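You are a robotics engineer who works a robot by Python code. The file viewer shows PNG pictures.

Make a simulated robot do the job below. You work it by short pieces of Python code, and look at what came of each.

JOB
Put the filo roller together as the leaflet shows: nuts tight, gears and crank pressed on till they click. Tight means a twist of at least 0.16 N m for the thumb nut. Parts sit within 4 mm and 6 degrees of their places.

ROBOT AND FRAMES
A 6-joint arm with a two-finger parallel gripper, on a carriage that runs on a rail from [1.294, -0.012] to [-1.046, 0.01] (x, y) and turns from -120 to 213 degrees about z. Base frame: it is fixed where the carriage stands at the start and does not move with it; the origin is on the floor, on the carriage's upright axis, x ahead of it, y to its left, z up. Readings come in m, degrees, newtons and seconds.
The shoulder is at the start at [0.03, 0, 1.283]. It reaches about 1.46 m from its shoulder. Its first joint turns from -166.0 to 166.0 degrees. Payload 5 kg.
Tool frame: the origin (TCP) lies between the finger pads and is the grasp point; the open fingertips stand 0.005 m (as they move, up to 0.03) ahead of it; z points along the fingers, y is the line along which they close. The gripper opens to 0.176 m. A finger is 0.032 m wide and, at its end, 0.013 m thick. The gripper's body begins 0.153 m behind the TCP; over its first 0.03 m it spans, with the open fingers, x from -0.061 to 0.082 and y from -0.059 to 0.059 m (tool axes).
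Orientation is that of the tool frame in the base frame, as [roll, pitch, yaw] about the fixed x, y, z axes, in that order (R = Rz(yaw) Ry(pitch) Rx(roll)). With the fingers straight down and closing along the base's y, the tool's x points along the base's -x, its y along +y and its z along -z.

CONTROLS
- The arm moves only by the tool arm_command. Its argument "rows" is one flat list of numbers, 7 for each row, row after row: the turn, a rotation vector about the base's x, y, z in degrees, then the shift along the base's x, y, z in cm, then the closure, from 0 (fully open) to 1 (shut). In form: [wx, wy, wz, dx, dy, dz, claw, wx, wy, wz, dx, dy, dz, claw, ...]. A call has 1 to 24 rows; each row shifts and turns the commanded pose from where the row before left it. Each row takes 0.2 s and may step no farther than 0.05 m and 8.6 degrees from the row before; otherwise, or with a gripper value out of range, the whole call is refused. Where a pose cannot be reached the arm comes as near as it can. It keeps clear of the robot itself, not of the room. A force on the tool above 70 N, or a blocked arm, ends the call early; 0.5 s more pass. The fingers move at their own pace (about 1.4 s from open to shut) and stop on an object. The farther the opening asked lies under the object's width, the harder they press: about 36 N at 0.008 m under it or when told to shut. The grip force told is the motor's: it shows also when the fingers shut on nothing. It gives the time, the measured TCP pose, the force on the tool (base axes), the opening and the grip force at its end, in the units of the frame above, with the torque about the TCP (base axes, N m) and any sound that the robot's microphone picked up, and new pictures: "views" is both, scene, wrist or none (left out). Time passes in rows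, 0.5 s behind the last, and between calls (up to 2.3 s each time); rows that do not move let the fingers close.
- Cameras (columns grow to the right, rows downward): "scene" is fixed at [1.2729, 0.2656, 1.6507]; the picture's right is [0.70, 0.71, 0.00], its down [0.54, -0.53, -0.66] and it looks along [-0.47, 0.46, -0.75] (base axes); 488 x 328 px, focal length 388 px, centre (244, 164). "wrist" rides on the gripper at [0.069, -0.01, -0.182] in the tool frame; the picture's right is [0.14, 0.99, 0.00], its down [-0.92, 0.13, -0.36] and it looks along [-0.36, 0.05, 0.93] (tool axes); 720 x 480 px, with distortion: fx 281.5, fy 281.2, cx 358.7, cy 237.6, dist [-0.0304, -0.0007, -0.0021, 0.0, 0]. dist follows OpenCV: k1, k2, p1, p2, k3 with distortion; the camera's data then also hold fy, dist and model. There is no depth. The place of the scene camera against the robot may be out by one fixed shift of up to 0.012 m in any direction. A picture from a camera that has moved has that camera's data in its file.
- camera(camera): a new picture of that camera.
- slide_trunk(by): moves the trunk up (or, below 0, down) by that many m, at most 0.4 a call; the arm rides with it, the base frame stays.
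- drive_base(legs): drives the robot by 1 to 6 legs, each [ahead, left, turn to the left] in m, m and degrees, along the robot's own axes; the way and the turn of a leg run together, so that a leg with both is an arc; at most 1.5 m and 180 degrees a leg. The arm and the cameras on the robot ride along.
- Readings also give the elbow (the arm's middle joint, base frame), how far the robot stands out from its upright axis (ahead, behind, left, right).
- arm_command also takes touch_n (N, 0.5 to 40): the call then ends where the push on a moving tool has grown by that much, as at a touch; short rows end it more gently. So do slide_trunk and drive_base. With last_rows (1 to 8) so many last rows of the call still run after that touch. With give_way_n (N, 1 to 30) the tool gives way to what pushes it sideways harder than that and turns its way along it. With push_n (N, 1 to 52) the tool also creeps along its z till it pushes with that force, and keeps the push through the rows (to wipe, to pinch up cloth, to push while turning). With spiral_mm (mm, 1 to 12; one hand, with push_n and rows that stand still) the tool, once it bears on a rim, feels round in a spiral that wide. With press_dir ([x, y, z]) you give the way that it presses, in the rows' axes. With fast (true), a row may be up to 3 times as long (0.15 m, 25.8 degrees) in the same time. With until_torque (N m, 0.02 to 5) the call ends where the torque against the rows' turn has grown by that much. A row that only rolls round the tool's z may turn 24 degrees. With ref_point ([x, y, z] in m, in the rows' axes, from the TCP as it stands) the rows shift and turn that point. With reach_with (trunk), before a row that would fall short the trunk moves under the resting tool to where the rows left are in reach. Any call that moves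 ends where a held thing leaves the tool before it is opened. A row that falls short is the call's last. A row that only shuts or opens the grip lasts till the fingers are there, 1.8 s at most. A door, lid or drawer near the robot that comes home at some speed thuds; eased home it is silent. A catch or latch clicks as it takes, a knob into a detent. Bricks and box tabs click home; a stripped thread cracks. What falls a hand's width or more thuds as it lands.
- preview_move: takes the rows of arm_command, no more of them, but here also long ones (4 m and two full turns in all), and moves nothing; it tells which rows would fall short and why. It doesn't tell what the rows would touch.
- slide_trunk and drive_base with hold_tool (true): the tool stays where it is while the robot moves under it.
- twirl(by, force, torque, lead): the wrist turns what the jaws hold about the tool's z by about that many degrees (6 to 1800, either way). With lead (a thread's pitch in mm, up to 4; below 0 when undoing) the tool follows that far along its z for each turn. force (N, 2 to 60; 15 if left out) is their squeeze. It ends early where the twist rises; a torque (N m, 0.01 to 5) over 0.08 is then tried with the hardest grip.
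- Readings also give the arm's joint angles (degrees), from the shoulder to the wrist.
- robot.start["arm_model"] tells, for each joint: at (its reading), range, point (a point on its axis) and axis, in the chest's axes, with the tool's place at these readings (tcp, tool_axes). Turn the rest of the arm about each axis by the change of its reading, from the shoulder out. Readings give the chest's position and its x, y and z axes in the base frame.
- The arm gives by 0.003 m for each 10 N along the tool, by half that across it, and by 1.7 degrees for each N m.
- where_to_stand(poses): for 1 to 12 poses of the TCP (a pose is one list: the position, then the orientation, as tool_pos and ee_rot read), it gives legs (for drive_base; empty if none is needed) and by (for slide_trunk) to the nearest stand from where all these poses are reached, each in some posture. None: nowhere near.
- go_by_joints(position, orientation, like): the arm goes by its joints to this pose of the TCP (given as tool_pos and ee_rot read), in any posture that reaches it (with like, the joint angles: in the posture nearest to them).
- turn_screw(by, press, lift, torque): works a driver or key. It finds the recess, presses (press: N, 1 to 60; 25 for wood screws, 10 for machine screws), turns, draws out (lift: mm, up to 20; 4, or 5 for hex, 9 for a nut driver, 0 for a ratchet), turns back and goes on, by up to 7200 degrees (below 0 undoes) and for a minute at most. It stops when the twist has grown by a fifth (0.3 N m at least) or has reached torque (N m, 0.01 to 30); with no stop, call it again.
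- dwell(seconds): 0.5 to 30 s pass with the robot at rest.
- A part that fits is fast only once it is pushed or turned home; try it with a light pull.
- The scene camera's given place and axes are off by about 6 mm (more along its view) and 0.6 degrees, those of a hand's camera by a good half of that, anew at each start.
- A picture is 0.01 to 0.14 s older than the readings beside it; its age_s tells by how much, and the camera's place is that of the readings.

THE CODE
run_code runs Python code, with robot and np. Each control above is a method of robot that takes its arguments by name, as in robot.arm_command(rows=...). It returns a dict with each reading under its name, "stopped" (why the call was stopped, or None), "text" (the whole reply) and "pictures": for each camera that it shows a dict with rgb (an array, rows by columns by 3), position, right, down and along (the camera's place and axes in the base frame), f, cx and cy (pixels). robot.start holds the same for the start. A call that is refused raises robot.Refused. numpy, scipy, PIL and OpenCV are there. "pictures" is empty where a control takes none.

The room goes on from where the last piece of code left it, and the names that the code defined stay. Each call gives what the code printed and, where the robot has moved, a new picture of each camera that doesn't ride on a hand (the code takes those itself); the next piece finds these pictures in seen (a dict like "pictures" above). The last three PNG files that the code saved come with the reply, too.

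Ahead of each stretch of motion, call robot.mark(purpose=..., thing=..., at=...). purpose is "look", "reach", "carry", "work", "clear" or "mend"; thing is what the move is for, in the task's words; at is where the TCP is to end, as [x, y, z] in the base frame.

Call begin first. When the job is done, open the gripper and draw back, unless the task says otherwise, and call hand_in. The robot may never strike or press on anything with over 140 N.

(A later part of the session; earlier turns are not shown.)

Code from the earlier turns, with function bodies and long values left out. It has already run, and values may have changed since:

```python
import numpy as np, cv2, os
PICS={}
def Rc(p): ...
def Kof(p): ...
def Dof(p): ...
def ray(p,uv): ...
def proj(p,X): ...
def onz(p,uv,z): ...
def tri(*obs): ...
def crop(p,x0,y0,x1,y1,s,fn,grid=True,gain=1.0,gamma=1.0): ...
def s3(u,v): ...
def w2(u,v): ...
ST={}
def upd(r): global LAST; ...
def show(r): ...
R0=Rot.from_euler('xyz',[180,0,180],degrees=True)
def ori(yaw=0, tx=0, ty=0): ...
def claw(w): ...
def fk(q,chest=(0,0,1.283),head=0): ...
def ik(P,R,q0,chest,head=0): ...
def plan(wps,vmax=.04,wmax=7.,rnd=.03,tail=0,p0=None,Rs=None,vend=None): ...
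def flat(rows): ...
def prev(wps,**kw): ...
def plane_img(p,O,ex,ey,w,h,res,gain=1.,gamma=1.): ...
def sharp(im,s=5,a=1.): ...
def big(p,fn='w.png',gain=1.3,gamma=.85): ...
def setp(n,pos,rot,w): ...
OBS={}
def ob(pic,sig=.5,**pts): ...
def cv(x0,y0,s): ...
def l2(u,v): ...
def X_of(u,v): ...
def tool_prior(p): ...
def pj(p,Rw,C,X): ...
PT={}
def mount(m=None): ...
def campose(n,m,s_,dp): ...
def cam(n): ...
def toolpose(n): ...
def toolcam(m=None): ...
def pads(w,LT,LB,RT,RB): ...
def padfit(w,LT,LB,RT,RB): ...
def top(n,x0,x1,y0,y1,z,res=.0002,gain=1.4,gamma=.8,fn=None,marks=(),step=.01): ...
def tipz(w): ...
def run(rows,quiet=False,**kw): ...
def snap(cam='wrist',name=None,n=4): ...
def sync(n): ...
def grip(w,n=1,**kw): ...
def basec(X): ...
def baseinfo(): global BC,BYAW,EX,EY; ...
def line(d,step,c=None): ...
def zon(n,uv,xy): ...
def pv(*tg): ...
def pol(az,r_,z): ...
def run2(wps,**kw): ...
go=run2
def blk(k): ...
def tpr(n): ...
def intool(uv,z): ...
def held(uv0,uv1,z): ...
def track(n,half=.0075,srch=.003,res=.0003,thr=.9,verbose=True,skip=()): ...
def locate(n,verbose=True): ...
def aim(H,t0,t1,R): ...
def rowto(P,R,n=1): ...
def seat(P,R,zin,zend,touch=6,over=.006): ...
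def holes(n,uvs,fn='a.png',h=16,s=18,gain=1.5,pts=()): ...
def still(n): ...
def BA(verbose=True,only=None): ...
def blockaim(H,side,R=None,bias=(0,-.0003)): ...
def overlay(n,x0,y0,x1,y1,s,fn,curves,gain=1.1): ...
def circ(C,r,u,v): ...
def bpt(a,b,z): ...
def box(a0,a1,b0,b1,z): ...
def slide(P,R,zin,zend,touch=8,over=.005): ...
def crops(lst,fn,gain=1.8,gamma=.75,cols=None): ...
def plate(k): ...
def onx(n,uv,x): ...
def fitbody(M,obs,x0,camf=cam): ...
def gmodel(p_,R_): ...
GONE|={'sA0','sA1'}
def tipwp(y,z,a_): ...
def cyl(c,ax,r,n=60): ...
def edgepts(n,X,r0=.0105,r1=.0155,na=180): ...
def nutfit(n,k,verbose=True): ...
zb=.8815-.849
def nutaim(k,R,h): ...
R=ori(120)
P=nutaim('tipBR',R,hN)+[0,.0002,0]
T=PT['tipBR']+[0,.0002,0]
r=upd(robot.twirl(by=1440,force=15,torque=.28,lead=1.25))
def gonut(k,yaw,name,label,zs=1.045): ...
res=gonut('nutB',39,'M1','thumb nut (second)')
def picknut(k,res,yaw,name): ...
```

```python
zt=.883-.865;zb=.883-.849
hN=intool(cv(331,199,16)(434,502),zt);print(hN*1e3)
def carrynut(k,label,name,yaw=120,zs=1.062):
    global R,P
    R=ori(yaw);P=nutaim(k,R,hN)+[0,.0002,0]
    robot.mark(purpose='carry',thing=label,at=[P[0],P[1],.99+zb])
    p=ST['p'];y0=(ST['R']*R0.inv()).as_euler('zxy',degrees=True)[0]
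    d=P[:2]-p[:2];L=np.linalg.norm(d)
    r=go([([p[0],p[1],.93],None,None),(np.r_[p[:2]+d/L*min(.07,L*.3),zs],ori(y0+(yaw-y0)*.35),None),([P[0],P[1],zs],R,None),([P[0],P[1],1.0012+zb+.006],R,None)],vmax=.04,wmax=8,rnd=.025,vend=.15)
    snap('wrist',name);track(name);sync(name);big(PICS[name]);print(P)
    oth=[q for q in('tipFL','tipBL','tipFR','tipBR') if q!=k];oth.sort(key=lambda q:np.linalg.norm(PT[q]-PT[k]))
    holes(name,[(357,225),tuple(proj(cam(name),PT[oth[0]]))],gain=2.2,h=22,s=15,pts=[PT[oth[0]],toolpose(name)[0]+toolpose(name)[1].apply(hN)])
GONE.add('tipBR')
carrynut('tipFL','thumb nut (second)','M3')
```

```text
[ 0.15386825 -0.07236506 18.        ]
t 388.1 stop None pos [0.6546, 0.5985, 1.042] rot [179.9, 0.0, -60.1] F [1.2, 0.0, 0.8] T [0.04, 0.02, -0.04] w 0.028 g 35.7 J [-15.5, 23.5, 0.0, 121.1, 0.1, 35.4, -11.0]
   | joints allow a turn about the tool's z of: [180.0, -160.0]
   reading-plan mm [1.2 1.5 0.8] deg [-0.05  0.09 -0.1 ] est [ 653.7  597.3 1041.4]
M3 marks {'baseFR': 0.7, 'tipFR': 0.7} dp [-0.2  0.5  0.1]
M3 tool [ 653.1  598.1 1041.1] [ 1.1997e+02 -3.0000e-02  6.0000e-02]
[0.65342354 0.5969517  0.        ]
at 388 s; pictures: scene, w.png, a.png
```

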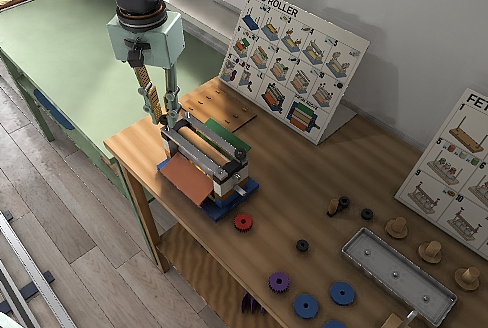

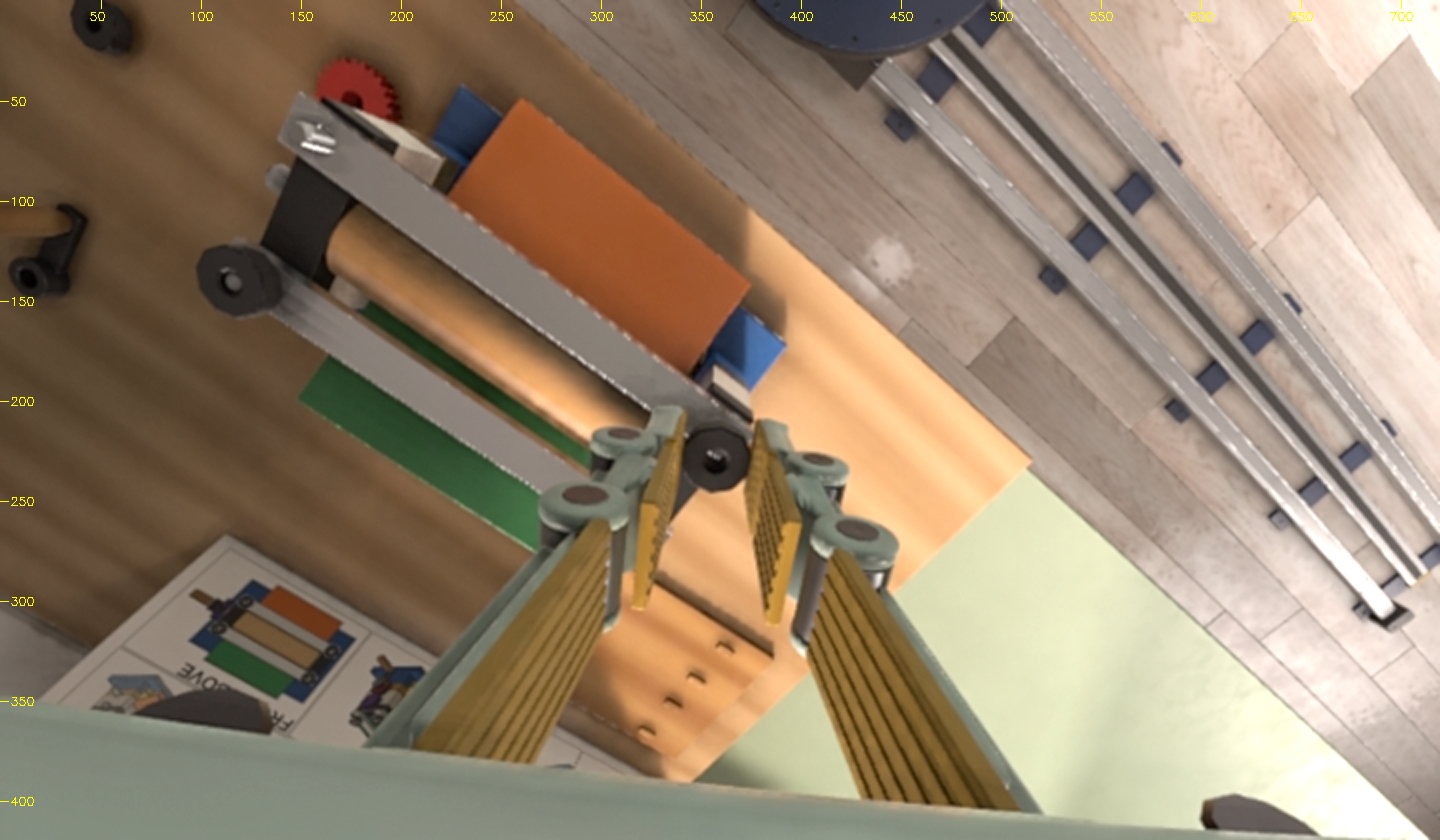

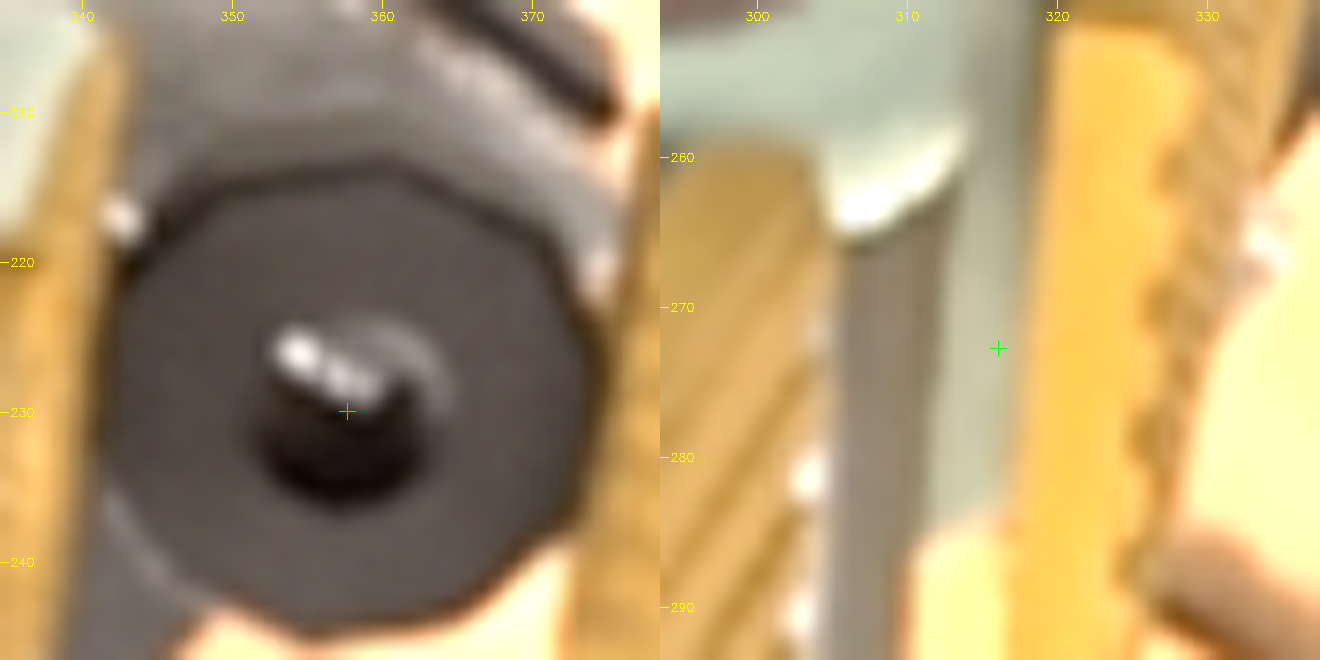

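```python
def setnut(k,name):
    rows=rowto([P[0],P[1],1.0012+zb+.002],R,1)+line([0,0,-.009],.003)+line([0,0,-.008],.0016)
    r=run(rows,touch_n=4);snap('wrist',name);track(name);sync(name)
    e=toolpose(name)[0]-PT[k];print('nut bottom',ST['p'][2]-zb,'axis off',e*1e3);return r,e
def tighten(k,label,name):
    robot.mark(purpose='work',thing=label,at=[PT[k][0],PT[k][1],.9865+zb])
    r=upd(robot.twirl(by=1440,force=15,torque=.28,lead=1.25));print(r['text']);ST['claw']=claw(r['width'])
    GONE.add(k);snap('wrist',name);track(name);sync(name);big(PICS[name]);holes(name,[(357,228)],gain=2.2,h=26,s=15,fn='b.png')
r,e=setnut('tipFL','M4')
if r['stopped'] and .9875<ST['p'][2]-zb<.993 and np.hypot(*e[:2])<.0012: tighten('tipFL','thumb nut (second)','M5')
```

```text
t 389.4 stop stopped in row 4: the force on the tool changed by as much as was asked; the commanded pose now lies on the row's line, as far along as the tool got pos [0.6545, 0.5965, 1.0325] rot [180.0, 0.0, -60.1] F [-0.3, -0.4, 0.0] T [-0.01, 0.02, -0.02] w 0.028 g 35.7 J [-15.5, 23.9, 0.0, 121.7, 0.1, 34.4, -11.0]
   | joints allow a turn about the tool's z of: [180.0, -160.0]
   | stopped in row 4: the force on the tool changed by as much as was asked; the commanded pose now lies on the row's line, as far along as the tool got
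   reading-plan mm [ 1.1 -0.5 12.3] deg [-0.   0.  -0.1] est [ 654.5  596.5 1032.5]
M4 marks {'baseFR': 0.9, 'tipFR': 0.4} dp [-0.3  0.3 -0. ]
M4 tool [ 653.9  596.6 1032.8] [ 1.199e+02 -4.000e-02  2.000e-02]
nut bottom 0.9987929568745011 axis off [ 0.36583866 -0.08161305 31.56154559]
at 389 s; pictures: scene
```

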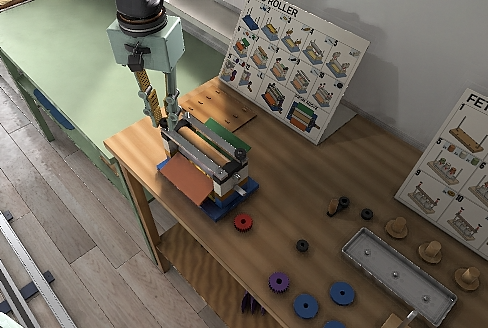

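```python
ob('M4',sig=.4,tipBR=(0,0));OBS.pop(('M4','tipBR'))
holes('M4',[(357,225),tuple(proj(cam('M4'),PT['tipBR'])),tuple(proj(cam('M4'),PT['tipFR']))],gain=2.,h=18,s=13,pts=[PT['tipFL'],PT['tipBR'],PT['tipFR']])
print(proj(cam('M4'),PT['tipBR']),proj(cam('M4'),PT['tipFR']))
```

```text
[108.41733769 143.50446027] [140.19260475  66.40697272]
at 389 s; pictures: a.png
```

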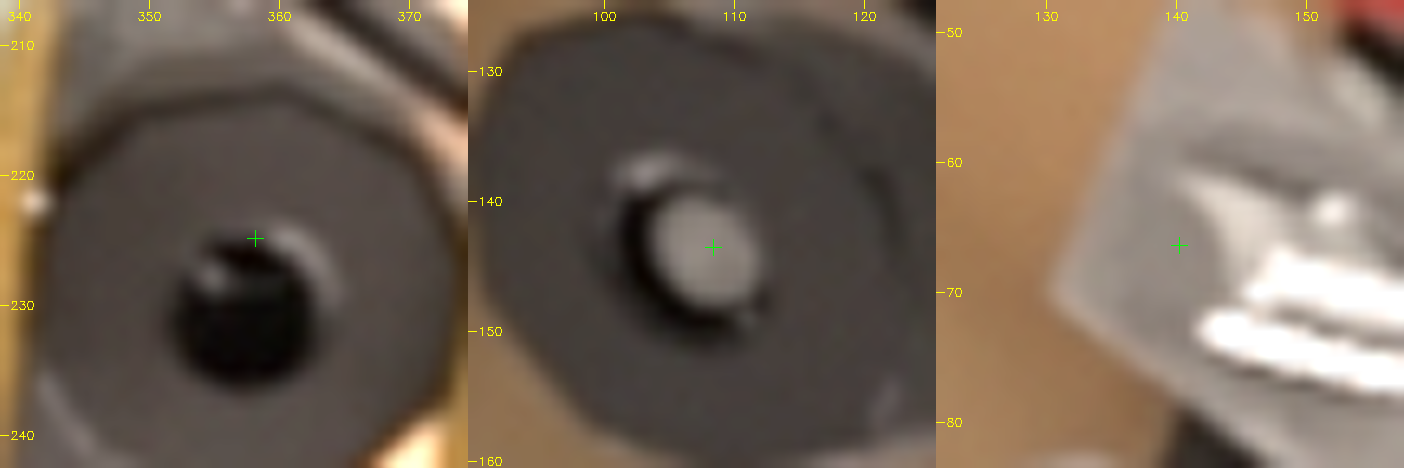

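```python
rows=line([-.0006,.0004,0],.002)+line([0,0,-.014],.0018)
r=run(rows,touch_n=7);snap('wrist','M4b');track('M4b');sync('M4b')
e=toolpose('M4b')[0]-PT['tipFL'];print('nut bottom',ST['p'][2]-zb,'axis off',e*1e3)
holes('M4b',[(357,228)],gain=2.2,h=26,s=15,fn='a.png')
if r['stopped'] and .9875<ST['p'][2]-zb<.993 and np.hypot(*e[:2])<.0012: tighten('tipFL','thumb nut (second)','M5')
```

```text
t 391.3 stop stopped in row 7: the force on the tool changed by as much as was asked; the commanded pose now lies on the row's line, as far along as the tool got pos [0.6531, 0.5964, 1.025] rot [179.9, 0.0, -60.1] F [-0.1, 0.3, -0.1] T [-0.01, 0.03, 0.02] w 0.028 g 35.6 J [-15.5, 24.6, 0.0, 122.0, 0.2, 33.5, -11.1]
   | joints allow a turn about the tool's z of: [180.0, -160.0]
   | stopped in row 7: the force on the tool changed by as much as was asked; the commanded pose now lies on the row's line, as far along as the tool got
   reading-plan mm [-0.2 -0.6  6.2] deg [-0.01  0.07  0.  ] est [ 653.1  596.4 1025. ]
M4b marks {'baseFR': 0.9, 'tipFR': 0.6} dp [-0.2  0.4  0.1]
M4b tool [ 653.5  597.1 1024.7] [ 1.1988e+02 -1.1000e-01  8.0000e-02]
nut bottom 0.9907139026783349 axis off [-0.10596058  0.44988526 23.4824914 ]
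time: 462.0
tool_pos: [0.6541, 0.5958, 1.0218]
ee_rot: [-179.3, -0.2, -60.9]
contact_force: [1.0, -0.6, 0.7]
mean force: [0.01, -0.09, 0.15]
torque: [-0.02, 0.02, 0.01]
width: 0.0417
grip_force: 0.2
joint angles: [-15.9, 24.8, 0.0, 122.2, -1.3, 33.0, -8.5]
elbow: [0.7462, 0.3205, 1.7242]
trunk travel left (down, up): [-0.12, 0.23]
robot x, y, heading: [0.8521, -0.004, 93.7]
stands out: [0.682, 0.247, 2.133, 0.679]
chest position: [0.8537, -0.0079, 1.1541]
chest axes: [[-0.0612, 0.9981, 0.0], [-0.9981, -0.0612, 0.0], [0.0, 0.0, 1.0]]
fingers rolled: 1065.0
strokes: 9
stopped: the twist at the wrist rose to the torque asked for
M5 marks {'baseFR': 0.9, 'tipFR': 0.7, 'nutC': 0.8} dp [-0.5  0.3 -0.2]
M5 tool [ 653.3  596.6 1021. ] [119.05   0.17  -0.69]
at 462 s; pictures: scene, a.png, w.png, b.png
```

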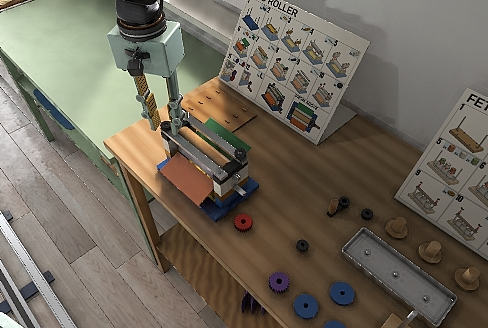

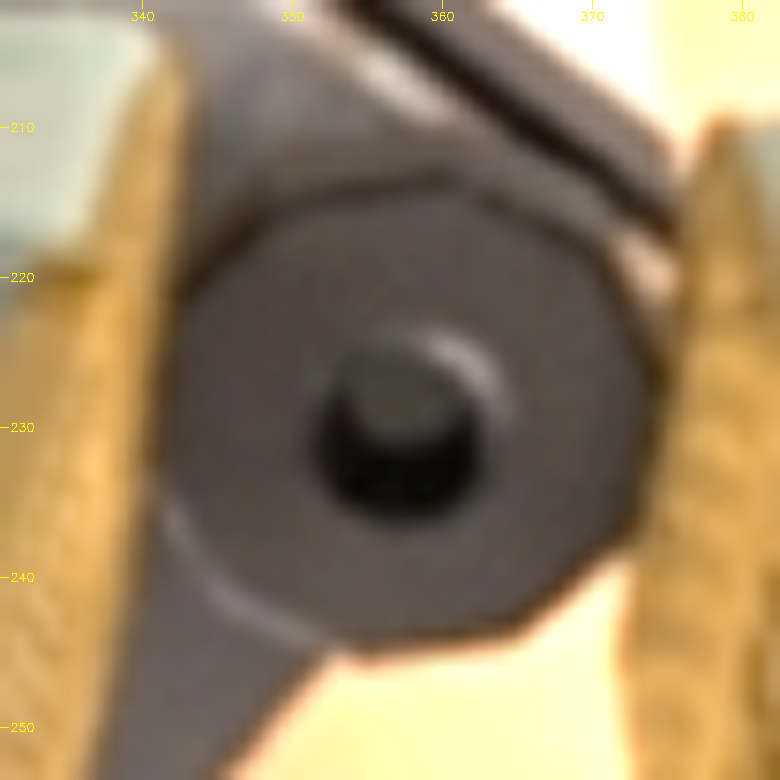

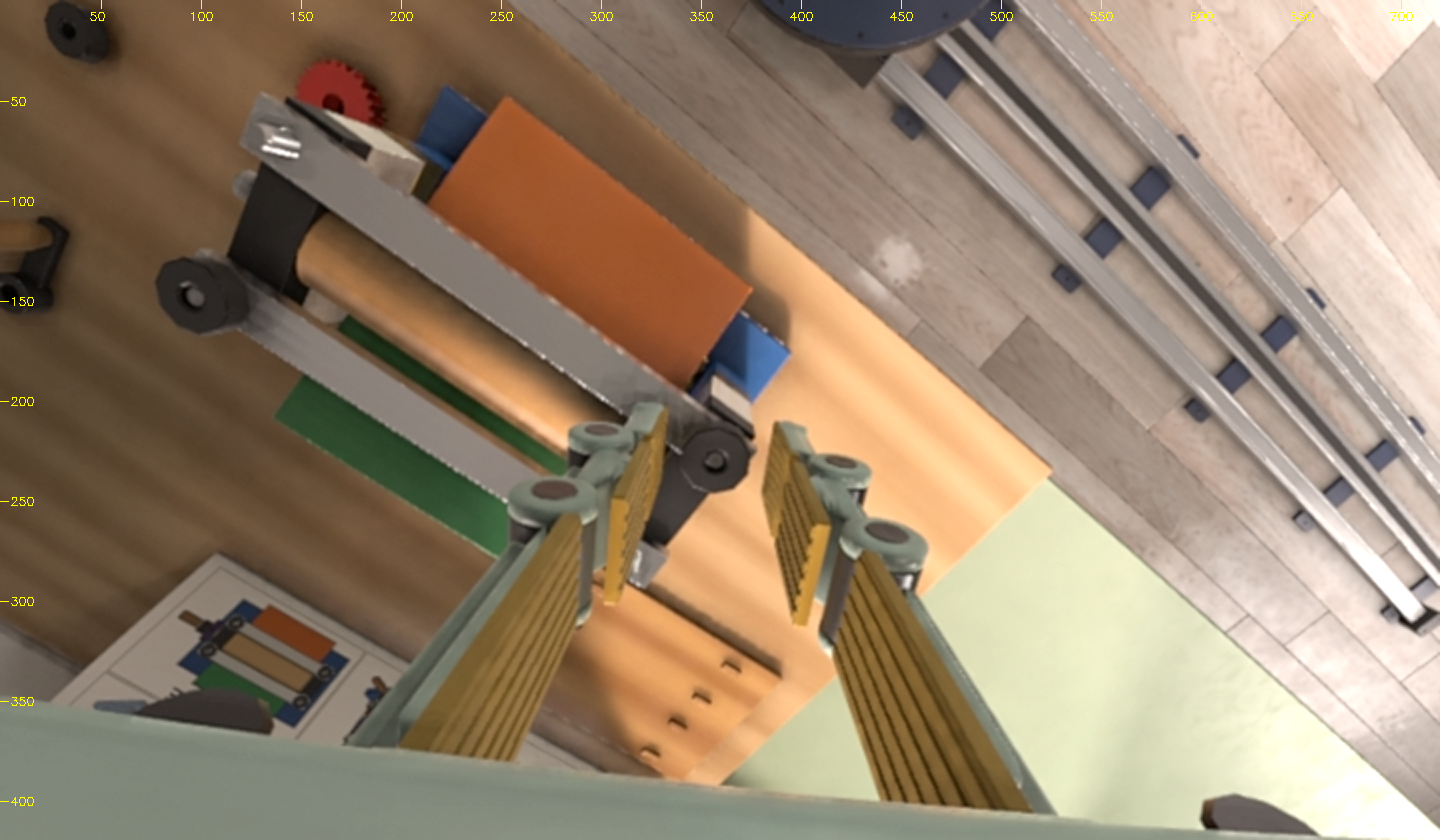

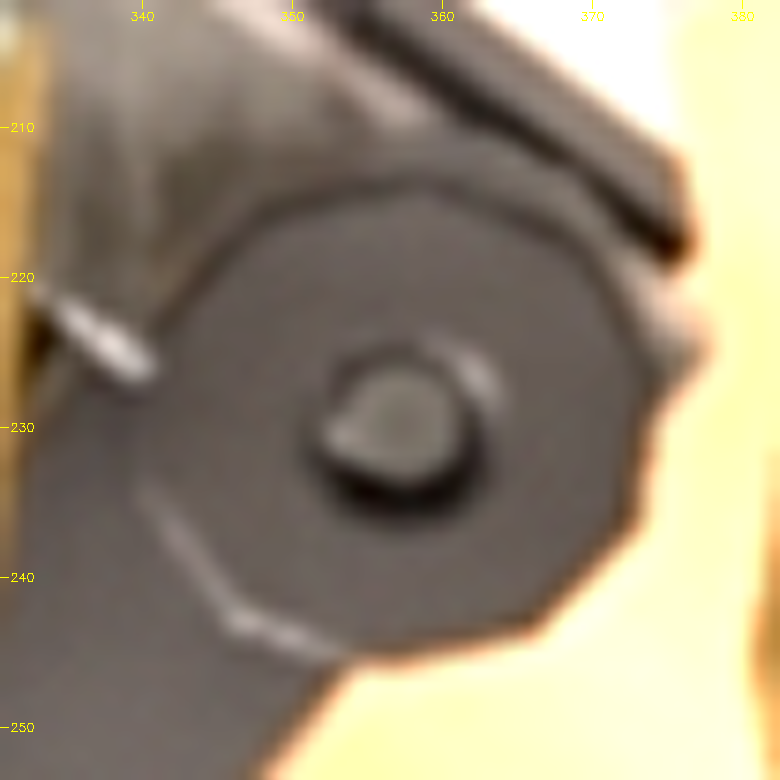

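```python
res=gonut('nutC',122,'K1','thumb nut (third)',zs=1.055)
```

```text
t 466.0 stop None pos [1.0512, 0.6521, 0.9015] rot [179.9, 0.0, -58.4] F [0.3, 1.1, -0.1] T [-0.03, -0.01, 0.0] w 0.04 g 0.0 J [21.2, 37.0, 0.0, 118.7, 0.4, 24.4, -49.7]
   | joints allow a turn about the tool's z of: [220.0, -120.0]
   reading-plan mm [-0.6 -0.3 -0.5] deg [-0.05  0.08 -0.4 ] est [1051.6  652.3  901.9]
K1 marks {'purple': 0.5, 'red': 0.3, 'nutD': 0.3} dp [-0.4  0.3  0.1]
K1 tool [1051.4  652.2  901.8] [ 1.2174e+02 -7.0000e-02  7.0000e-02]
K1 nutC 8 cost 2.478 [ 0.68 -0.07 13.18] flat normal 38.8
K1 nutC 10 cost 0.962 [ 0.62  0.06 13.18] flat normal 33.7
K1 nutC 12 cost 1.571 [ 0.55  0.04 13.21] flat normal 18.8
at 466 s; pictures: scene, w.png, a.png
```

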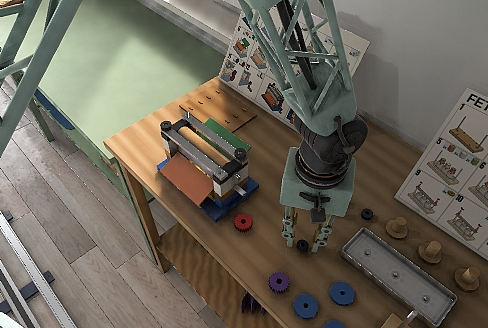

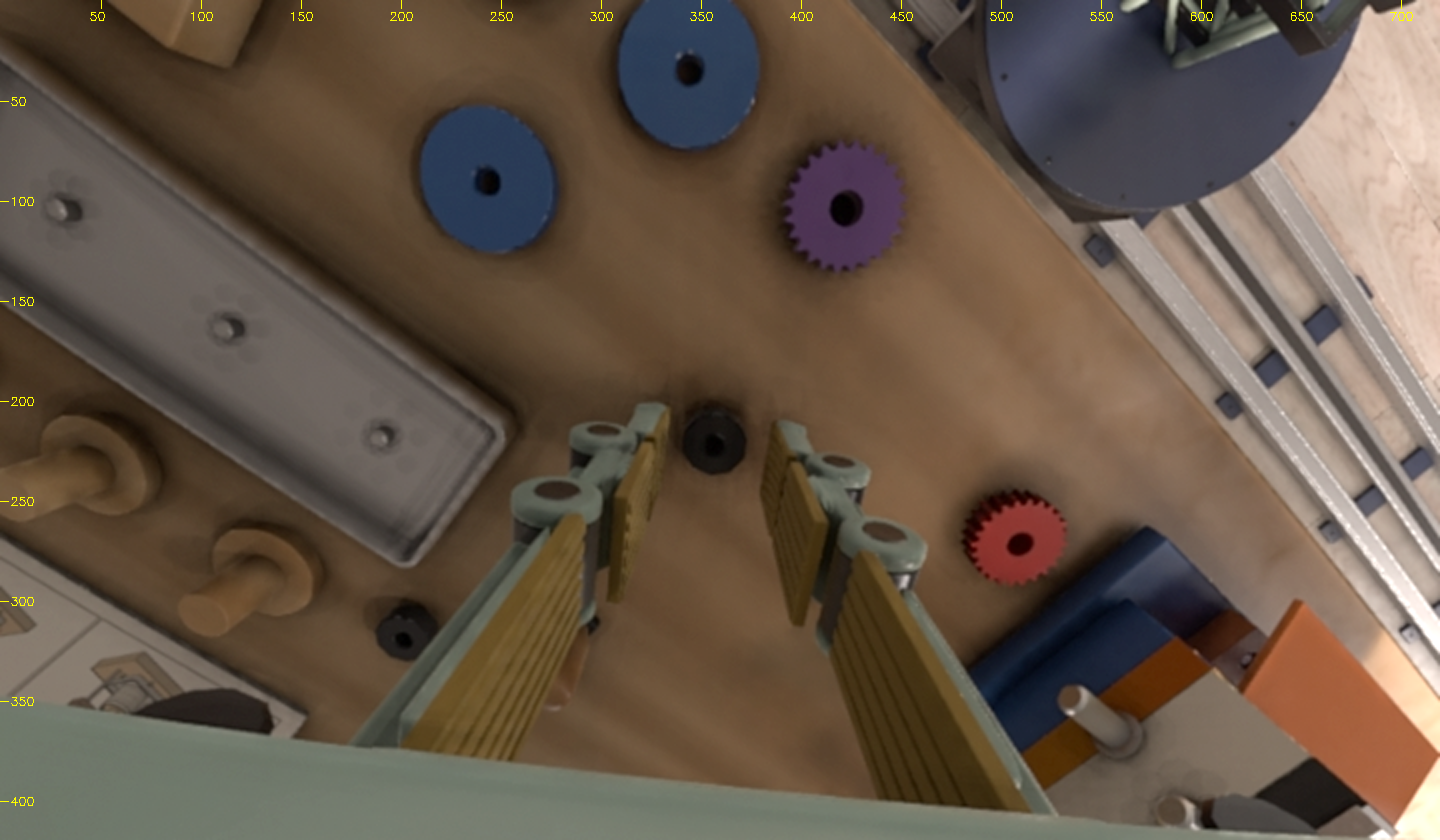

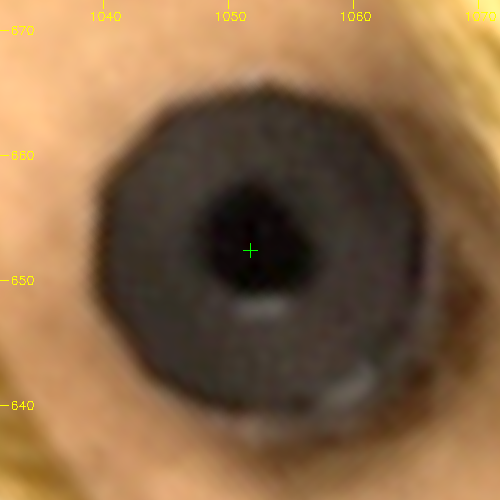

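```python
picknut('nutC',res,123,'K2')
```

```text
None [-0.4, -0.1, 0.9]
t 468.2 stop None pos [1.053, 0.6514, 0.8828] rot [-180.0, 0.1, -56.9] F [-0.2, -0.3, 0.1] T [0.05, -0.02, -0.02] w 0.028 g 35.0 J [21.3, 38.5, 0.0, 119.1, 0.1, 22.3, -51.1]
   | mean force: [-0.15, 0.07, -0.04]
   | joints allow a turn about the tool's z of: [220.0, -120.0]
   reading-plan mm [ 0.5 -0.7  0.4] deg [0.06 0.04 0.07] est [1052.6  652.   882.5]
K2 marks {'purple': 0.1, 'red': 0.4, 'nutD': 0.5} dp [ 0.2 -0.1  0.4]
K2 tool [1053.   652.3  882.6] [1.2314e+02 7.0000e-02 3.0000e-02]
at 468 s; pictures: scene, a.png
```

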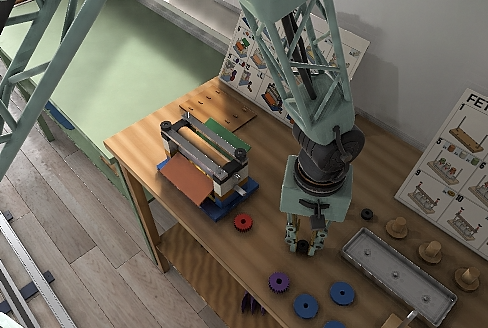

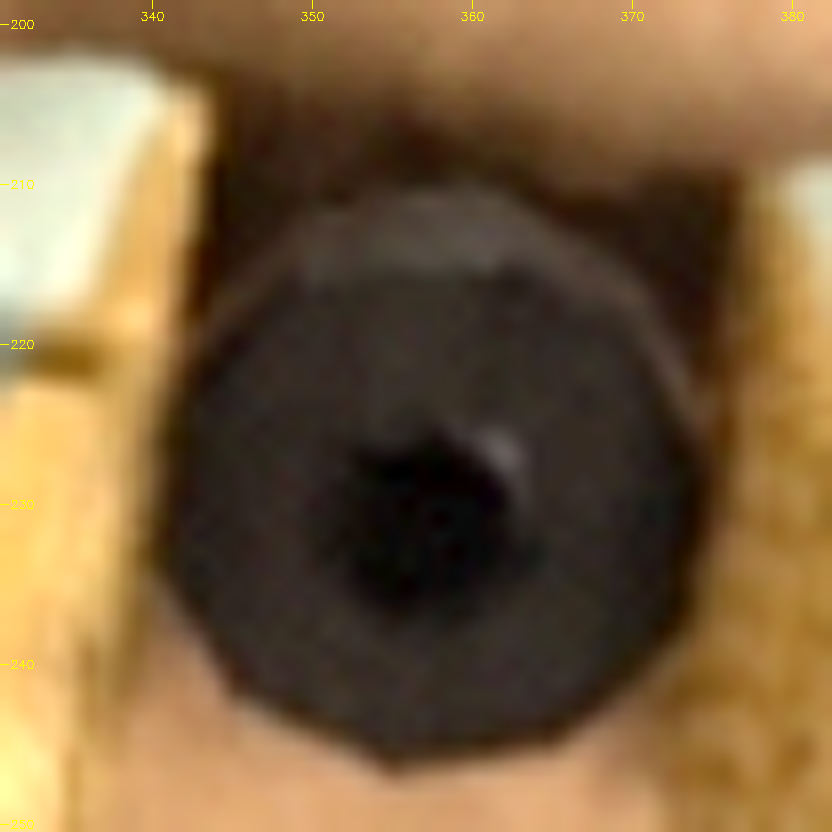

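```python
zt=.8826-.865;zb=.8826-.849
hN=intool(cv(331,199,16)(430,520),zt);print(hN*1e3)
carrynut('tipBL','thumb nut (third)','K3',yaw=123)
holes('K3',[tuple(proj(cam('K3'),PT[k])) for k in('tipFL','tipBR')],gain=2.,h=22,s=13,pts=[PT['tipFL'],PT['tipBR']],fn='b.png');print([proj(cam('K3'),PT[k]) for k in('tipFL','tipBR')])
```

```text
[-0.6475575 -0.1542    17.6      ]
t 472.2 stop None pos [0.6542, 0.6605, 1.0398] rot [-180.0, 0.1, -56.9] F [-0.3, -0.1, -0.1] T [0.03, 0.03, 0.02] w 0.028 g 35.8 J [-13.7, 27.1, 0.0, 113.9, 0.0, 38.9, -16.0]
   | joints allow a turn about the tool's z of: [180.0, -150.0]
   reading-plan mm [ 0.9  0.5 -1. ] deg [0.08 0.05 0.1 ] est [ 653.5  660.1 1040.6]
K3 tool [ 653.5  660.6 1040.6] [ 1.2312e+02  2.0000e-02 -0.0000e+00]
[0.65325122 0.65996014 0.        ]
[array([411.34027719, 163.01828865]), array([154.516565  ,  54.91705945])]
at 472 s; pictures: scene, w.png, a.png, b.png
```

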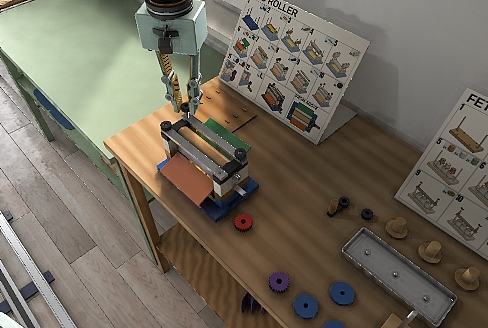

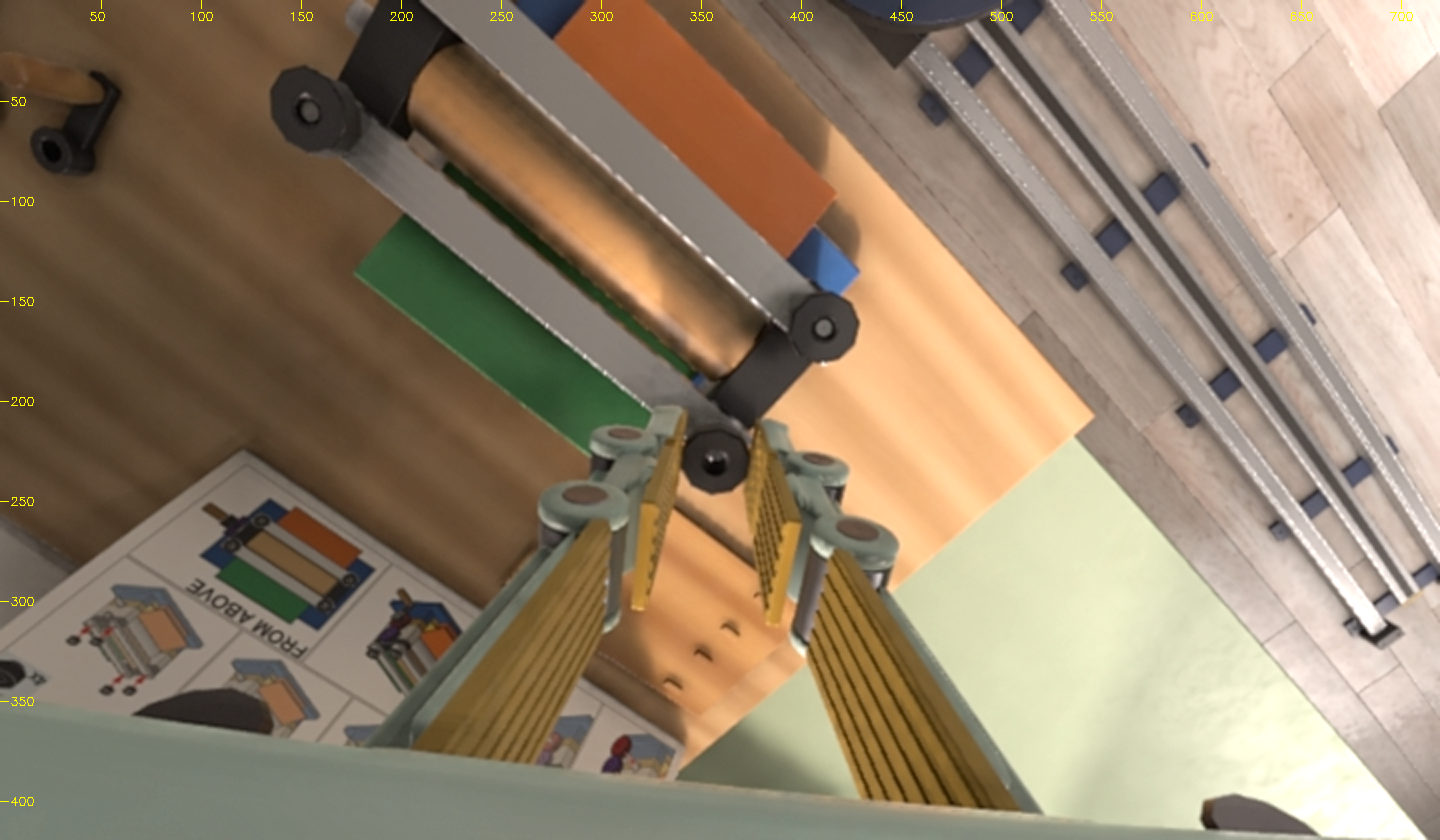

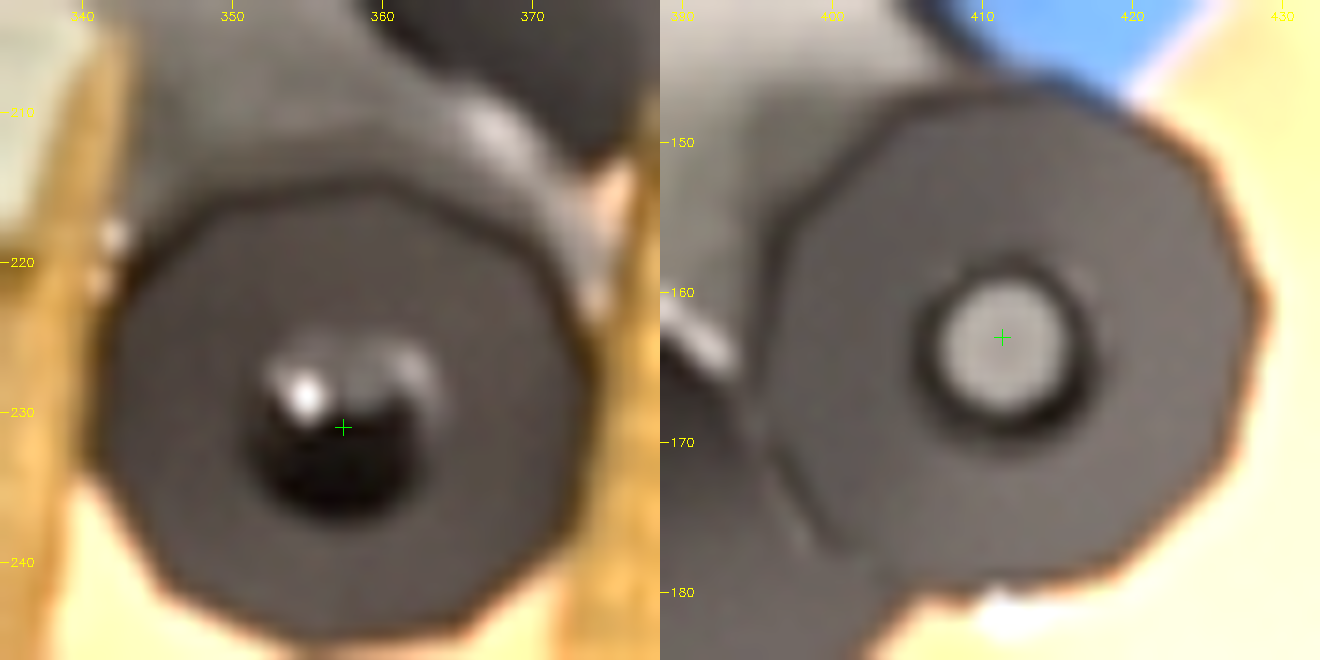

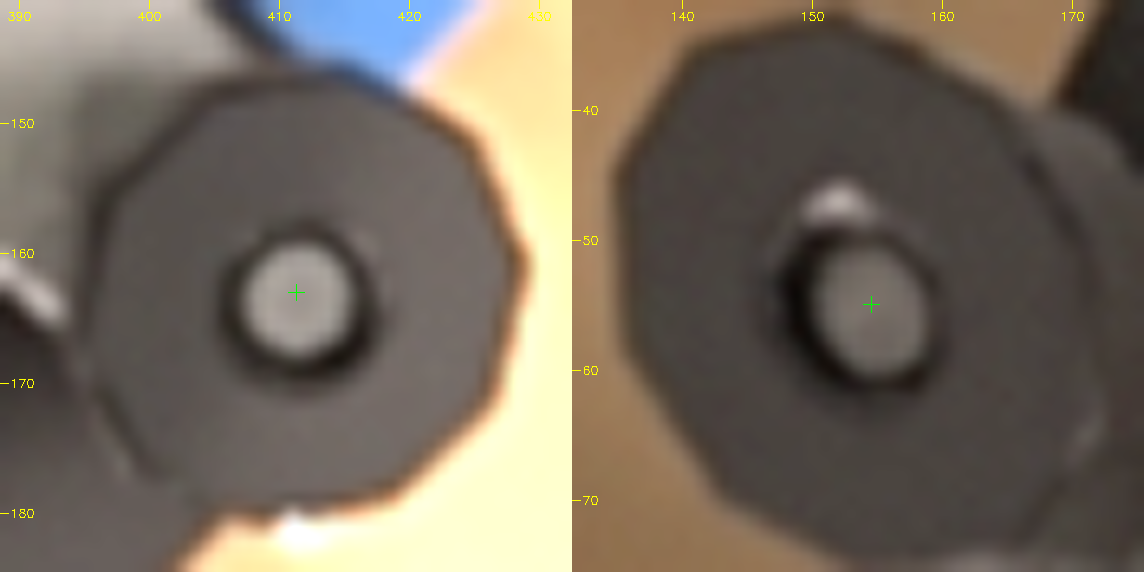

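```python
ob('K3',sig=.3,tipFL=cv(389,141,13)(298,300),tipBR=cv(132,32,13)(871-572,304));locate('K3');sync('K3')
def setnut(k,name):
    rows=rowto([P[0],P[1],1.0012+zb+.002],R,1)+line([0,0,-.006],.002)+line([0,0,-.004],.004)+line([0,0,-.008],.0016)
    r=run(rows,touch_n=7);snap('wrist',name);track(name);sync(name)
    e=toolpose(name)[0]-PT[k];print('nut bottom',ST['p'][2]-zb,'axis off',e*1e3);return r,e
r,e=setnut('tipBL','K4')
if r['stopped'] and .9875<ST['p'][2]-zb<.993 and np.hypot(*e[:2])<.0012: tighten('tipBL','thumb nut (third)','K5')
```

```text
K3 marks {'tipFL': 0.2, 'tipBR': 0.1} dp [ 0.2 -0.1 -0.2]
K3 tool [ 653.7  660.5 1040.4] [1.2316e+02 2.0000e-02 0.0000e+00]
t 474.3 stop stopped in row 8: the force on the tool changed by as much as was asked; the commanded pose now lies on the row's line, as far along as the tool got pos [0.6537, 0.6602, 1.025] rot [179.9, 0.2, -57.4] F [1.8, 0.8, -0.1] T [0.05, -0.01, 0.04] w 0.028 g 35.9 J [-13.7, 28.1, 0.0, 114.7, 0.1, 37.1, -15.5]
   | joints allow a turn about the tool's z of: [180.0, -150.0]
   | stopped in row 8: the force on the tool changed by as much as was asked; the commanded pose now lies on the row's line, as far along as the tool got
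   reading-plan mm [0.4 0.2 6.2] deg [ 0.11  0.19 -0.4 ] est [ 653.7  660.2 1025. ]
K4 tool [ 653.6  659.9 1025.2] [122.6    0.14   0.16]
nut bottom 0.9916237289337806 axis off [ 0.56390191 -0.51181164 23.89431471]
time: 551.6
tool_pos: [0.6544, 0.6585, 1.0189]
ee_rot: [-179.5, 0.1, -74.0]
contact_force: [0.8, 0.5, 0.4]
mean force: [-0.15, 0.54, -0.04]
torque: [0.04, -0.02, 0.01]
width: 0.0415
grip_force: 0.0
joint angles: [-14.1, 28.6, 0.0, 114.8, -0.9, 36.5, 2.3]
elbow: [0.7451, 0.3581, 1.7003]
trunk travel left (down, up): [-0.12, 0.23]
robot x, y, heading: [0.8521, -0.004, 93.7]
stands out: [0.744, 0.247, 2.133, 0.679]
chest position: [0.8537, -0.0079, 1.1541]
chest axes: [[-0.0612, 0.9981, 0.0], [-0.9981, -0.0612, 0.0], [0.0, 0.0, 1.0]]
fingers rolled: 1064.0
strokes: 10
stopped: the twist at the wrist rose to the torque asked for
K5 marks {'baseFR': 0.1, 'tipFR': 0.2} dp [-0.2  0.2 -0.2]
K5 tool [ 653.7  660.  1017.9] [105.94   0.21  -0.45]
at 552 s; pictures: scene, w.png, b.png
```

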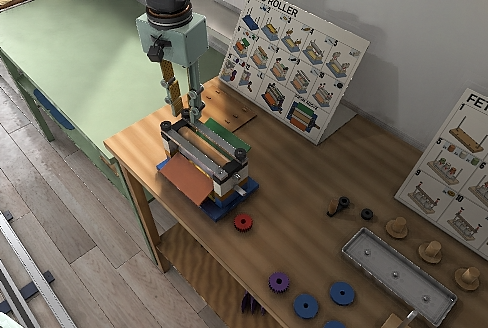

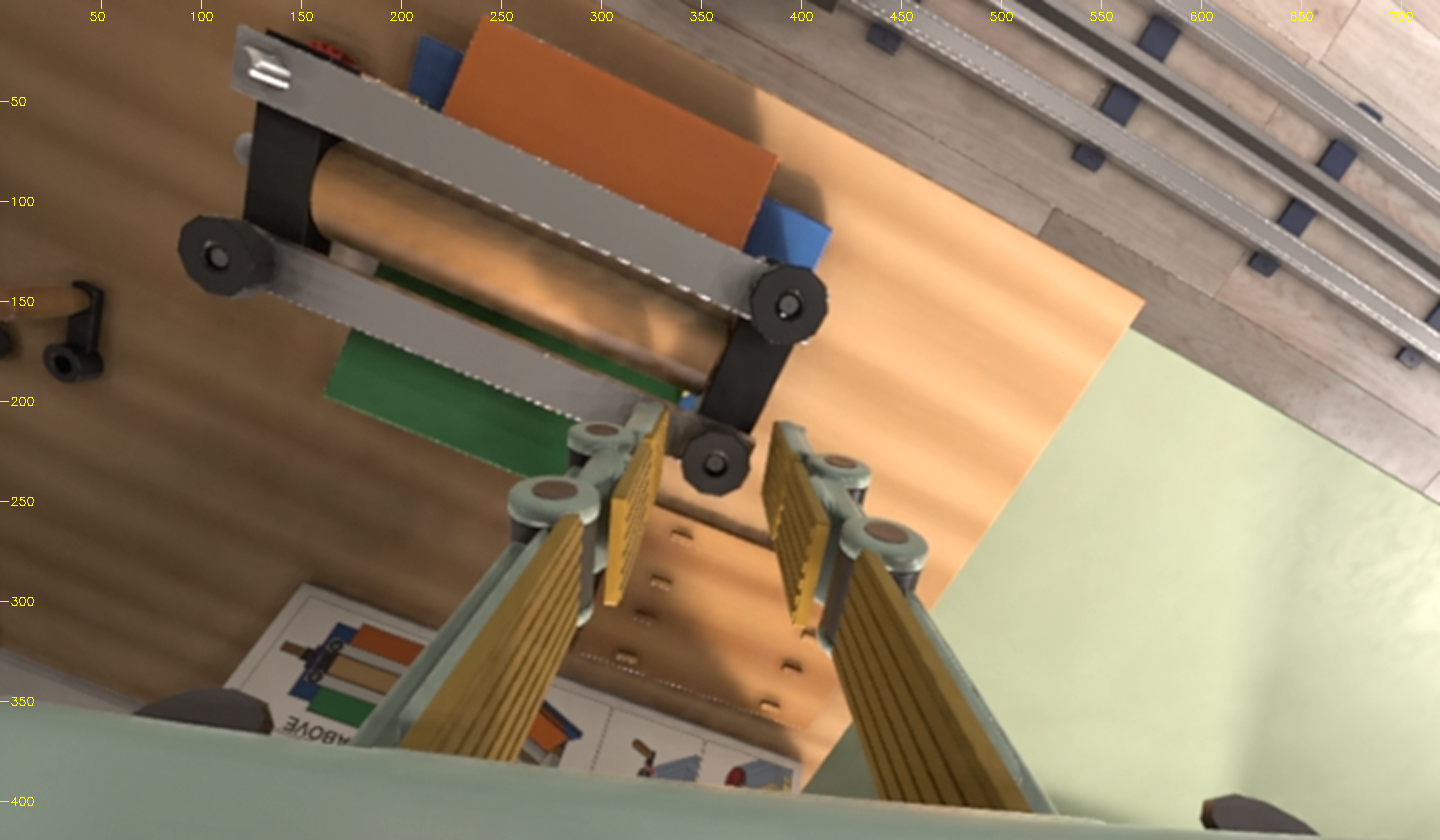

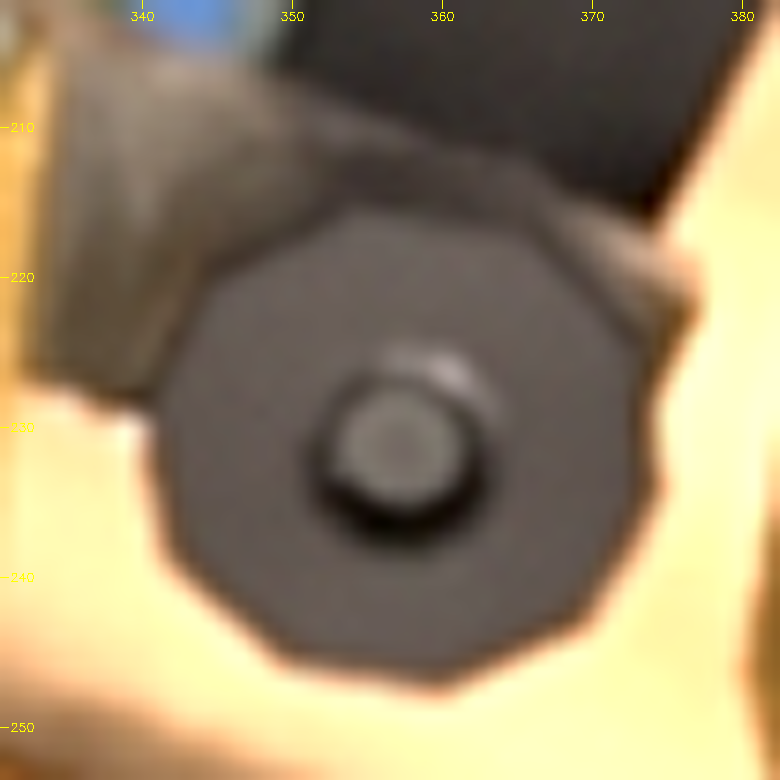

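```python
top('N3',1.0,1.26,.70,.96,.865,res=.0004,gain=2.2,marks=[PT['nutD'],PT['crank']],fn='a.png',step=.02);
top('K2',1.0,1.26,.70,.96,.865,res=.0004,gain=2.2,marks=[PT['nutD'],PT['crank']],fn='b.png',step=.02);
nutfit('N3','nutD');nutfit('N4','nutD');nutfit('K1','nutD');
```

```text
N3 nutD 8 cost 2.951 [ 0.19 -0.21 13.09] flat normal 22.1
N3 nutD 10 cost 2.051 [ 0.03 -0.33 13.41] flat normal 34.5
N3 nutD 12 cost 2.344 [ 0.15 -0.25 13.36] flat normal 6.7
N4 nutD 8 cost 2.603 [ 0.21 -0.36 13.06] flat normal 22.5
N4 nutD 10 cost 1.524 [-0.04 -0.5  13.32] flat normal 0.6
N4 nutD 12 cost 1.886 [-0.04 -0.51 13.4 ] flat normal 20.4
K1 nutD 8 cost 3.768 [ 1.37  0.87 12.3 ] flat normal 37.5
K1 nutD 10 cost 3.111 [ 1.36  0.89 12.43] flat normal 1.0
K1 nutD 12 cost 3.361 [ 1.4  1.1 12.4] flat normal 22.2
at 552 s; pictures: a.png, b.png
```

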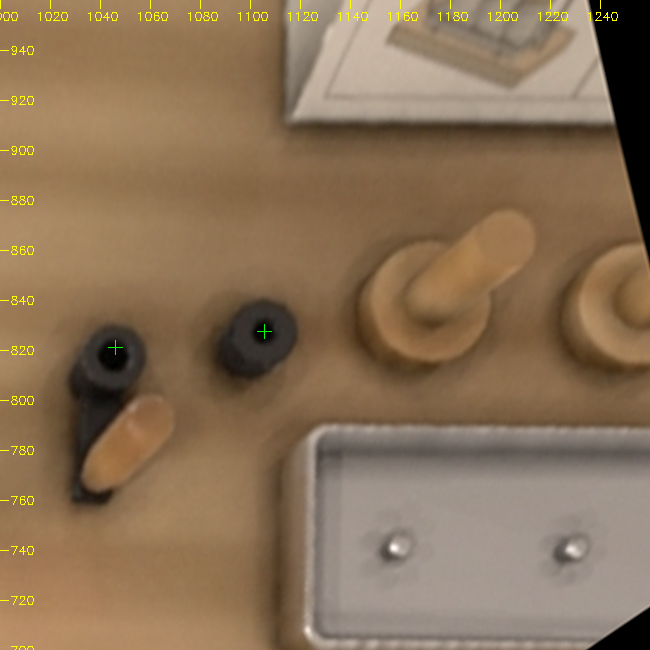

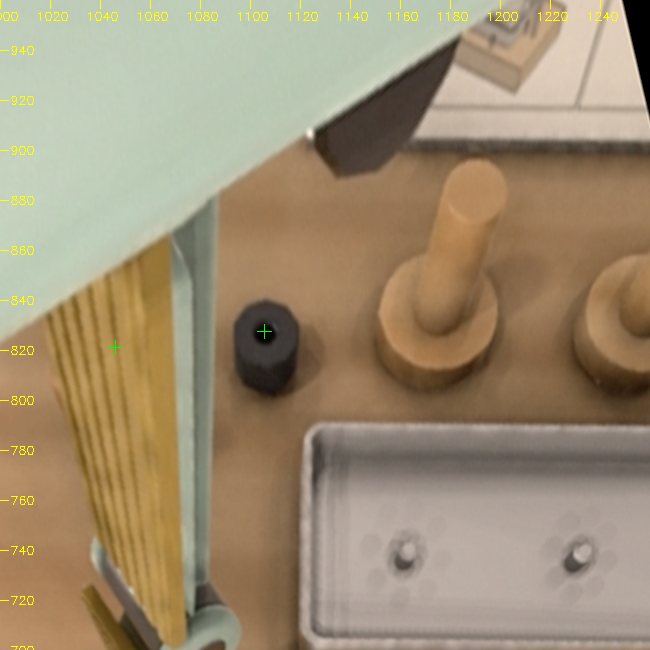

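```python
res=gonut('nutD',90,'J1','thumb nut (fourth)',zs=1.055)
```

```text
t 555.9 stop None pos [1.1051, 0.8274, 0.9023] rot [179.9, 0.3, -89.9] F [-0.5, -0.2, -0.4] T [0.03, -0.02, 0.0] w 0.0403 g 0.1 J [21.0, 46.8, 0.0, 93.0, 0.2, 40.0, -17.8]
   | joints allow a turn about the tool's z of: [190.0, -150.0]
   reading-plan mm [-0.5 -0.3  0.3] deg [0.3 0.1 0.1] est [1105.5  827.6  902.1]
J1 marks {'nutD': 0.1} dp [-0.  0.  0.]
J1 tool [1105.2  827.7  902.3] [90.06  0.16  0.  ]
J1 nutD 8 cost 3.130 [ 0.89  0.05 13.32] flat normal 5.6
J1 nutD 10 cost 2.481 [ 0.84  0.26 13.27] flat normal 35.1
J1 nutD 12 cost 3.004 [ 0.79  0.17 13.4 ] flat normal 14.8
at 556 s; pictures: scene, w.png, a.png
```

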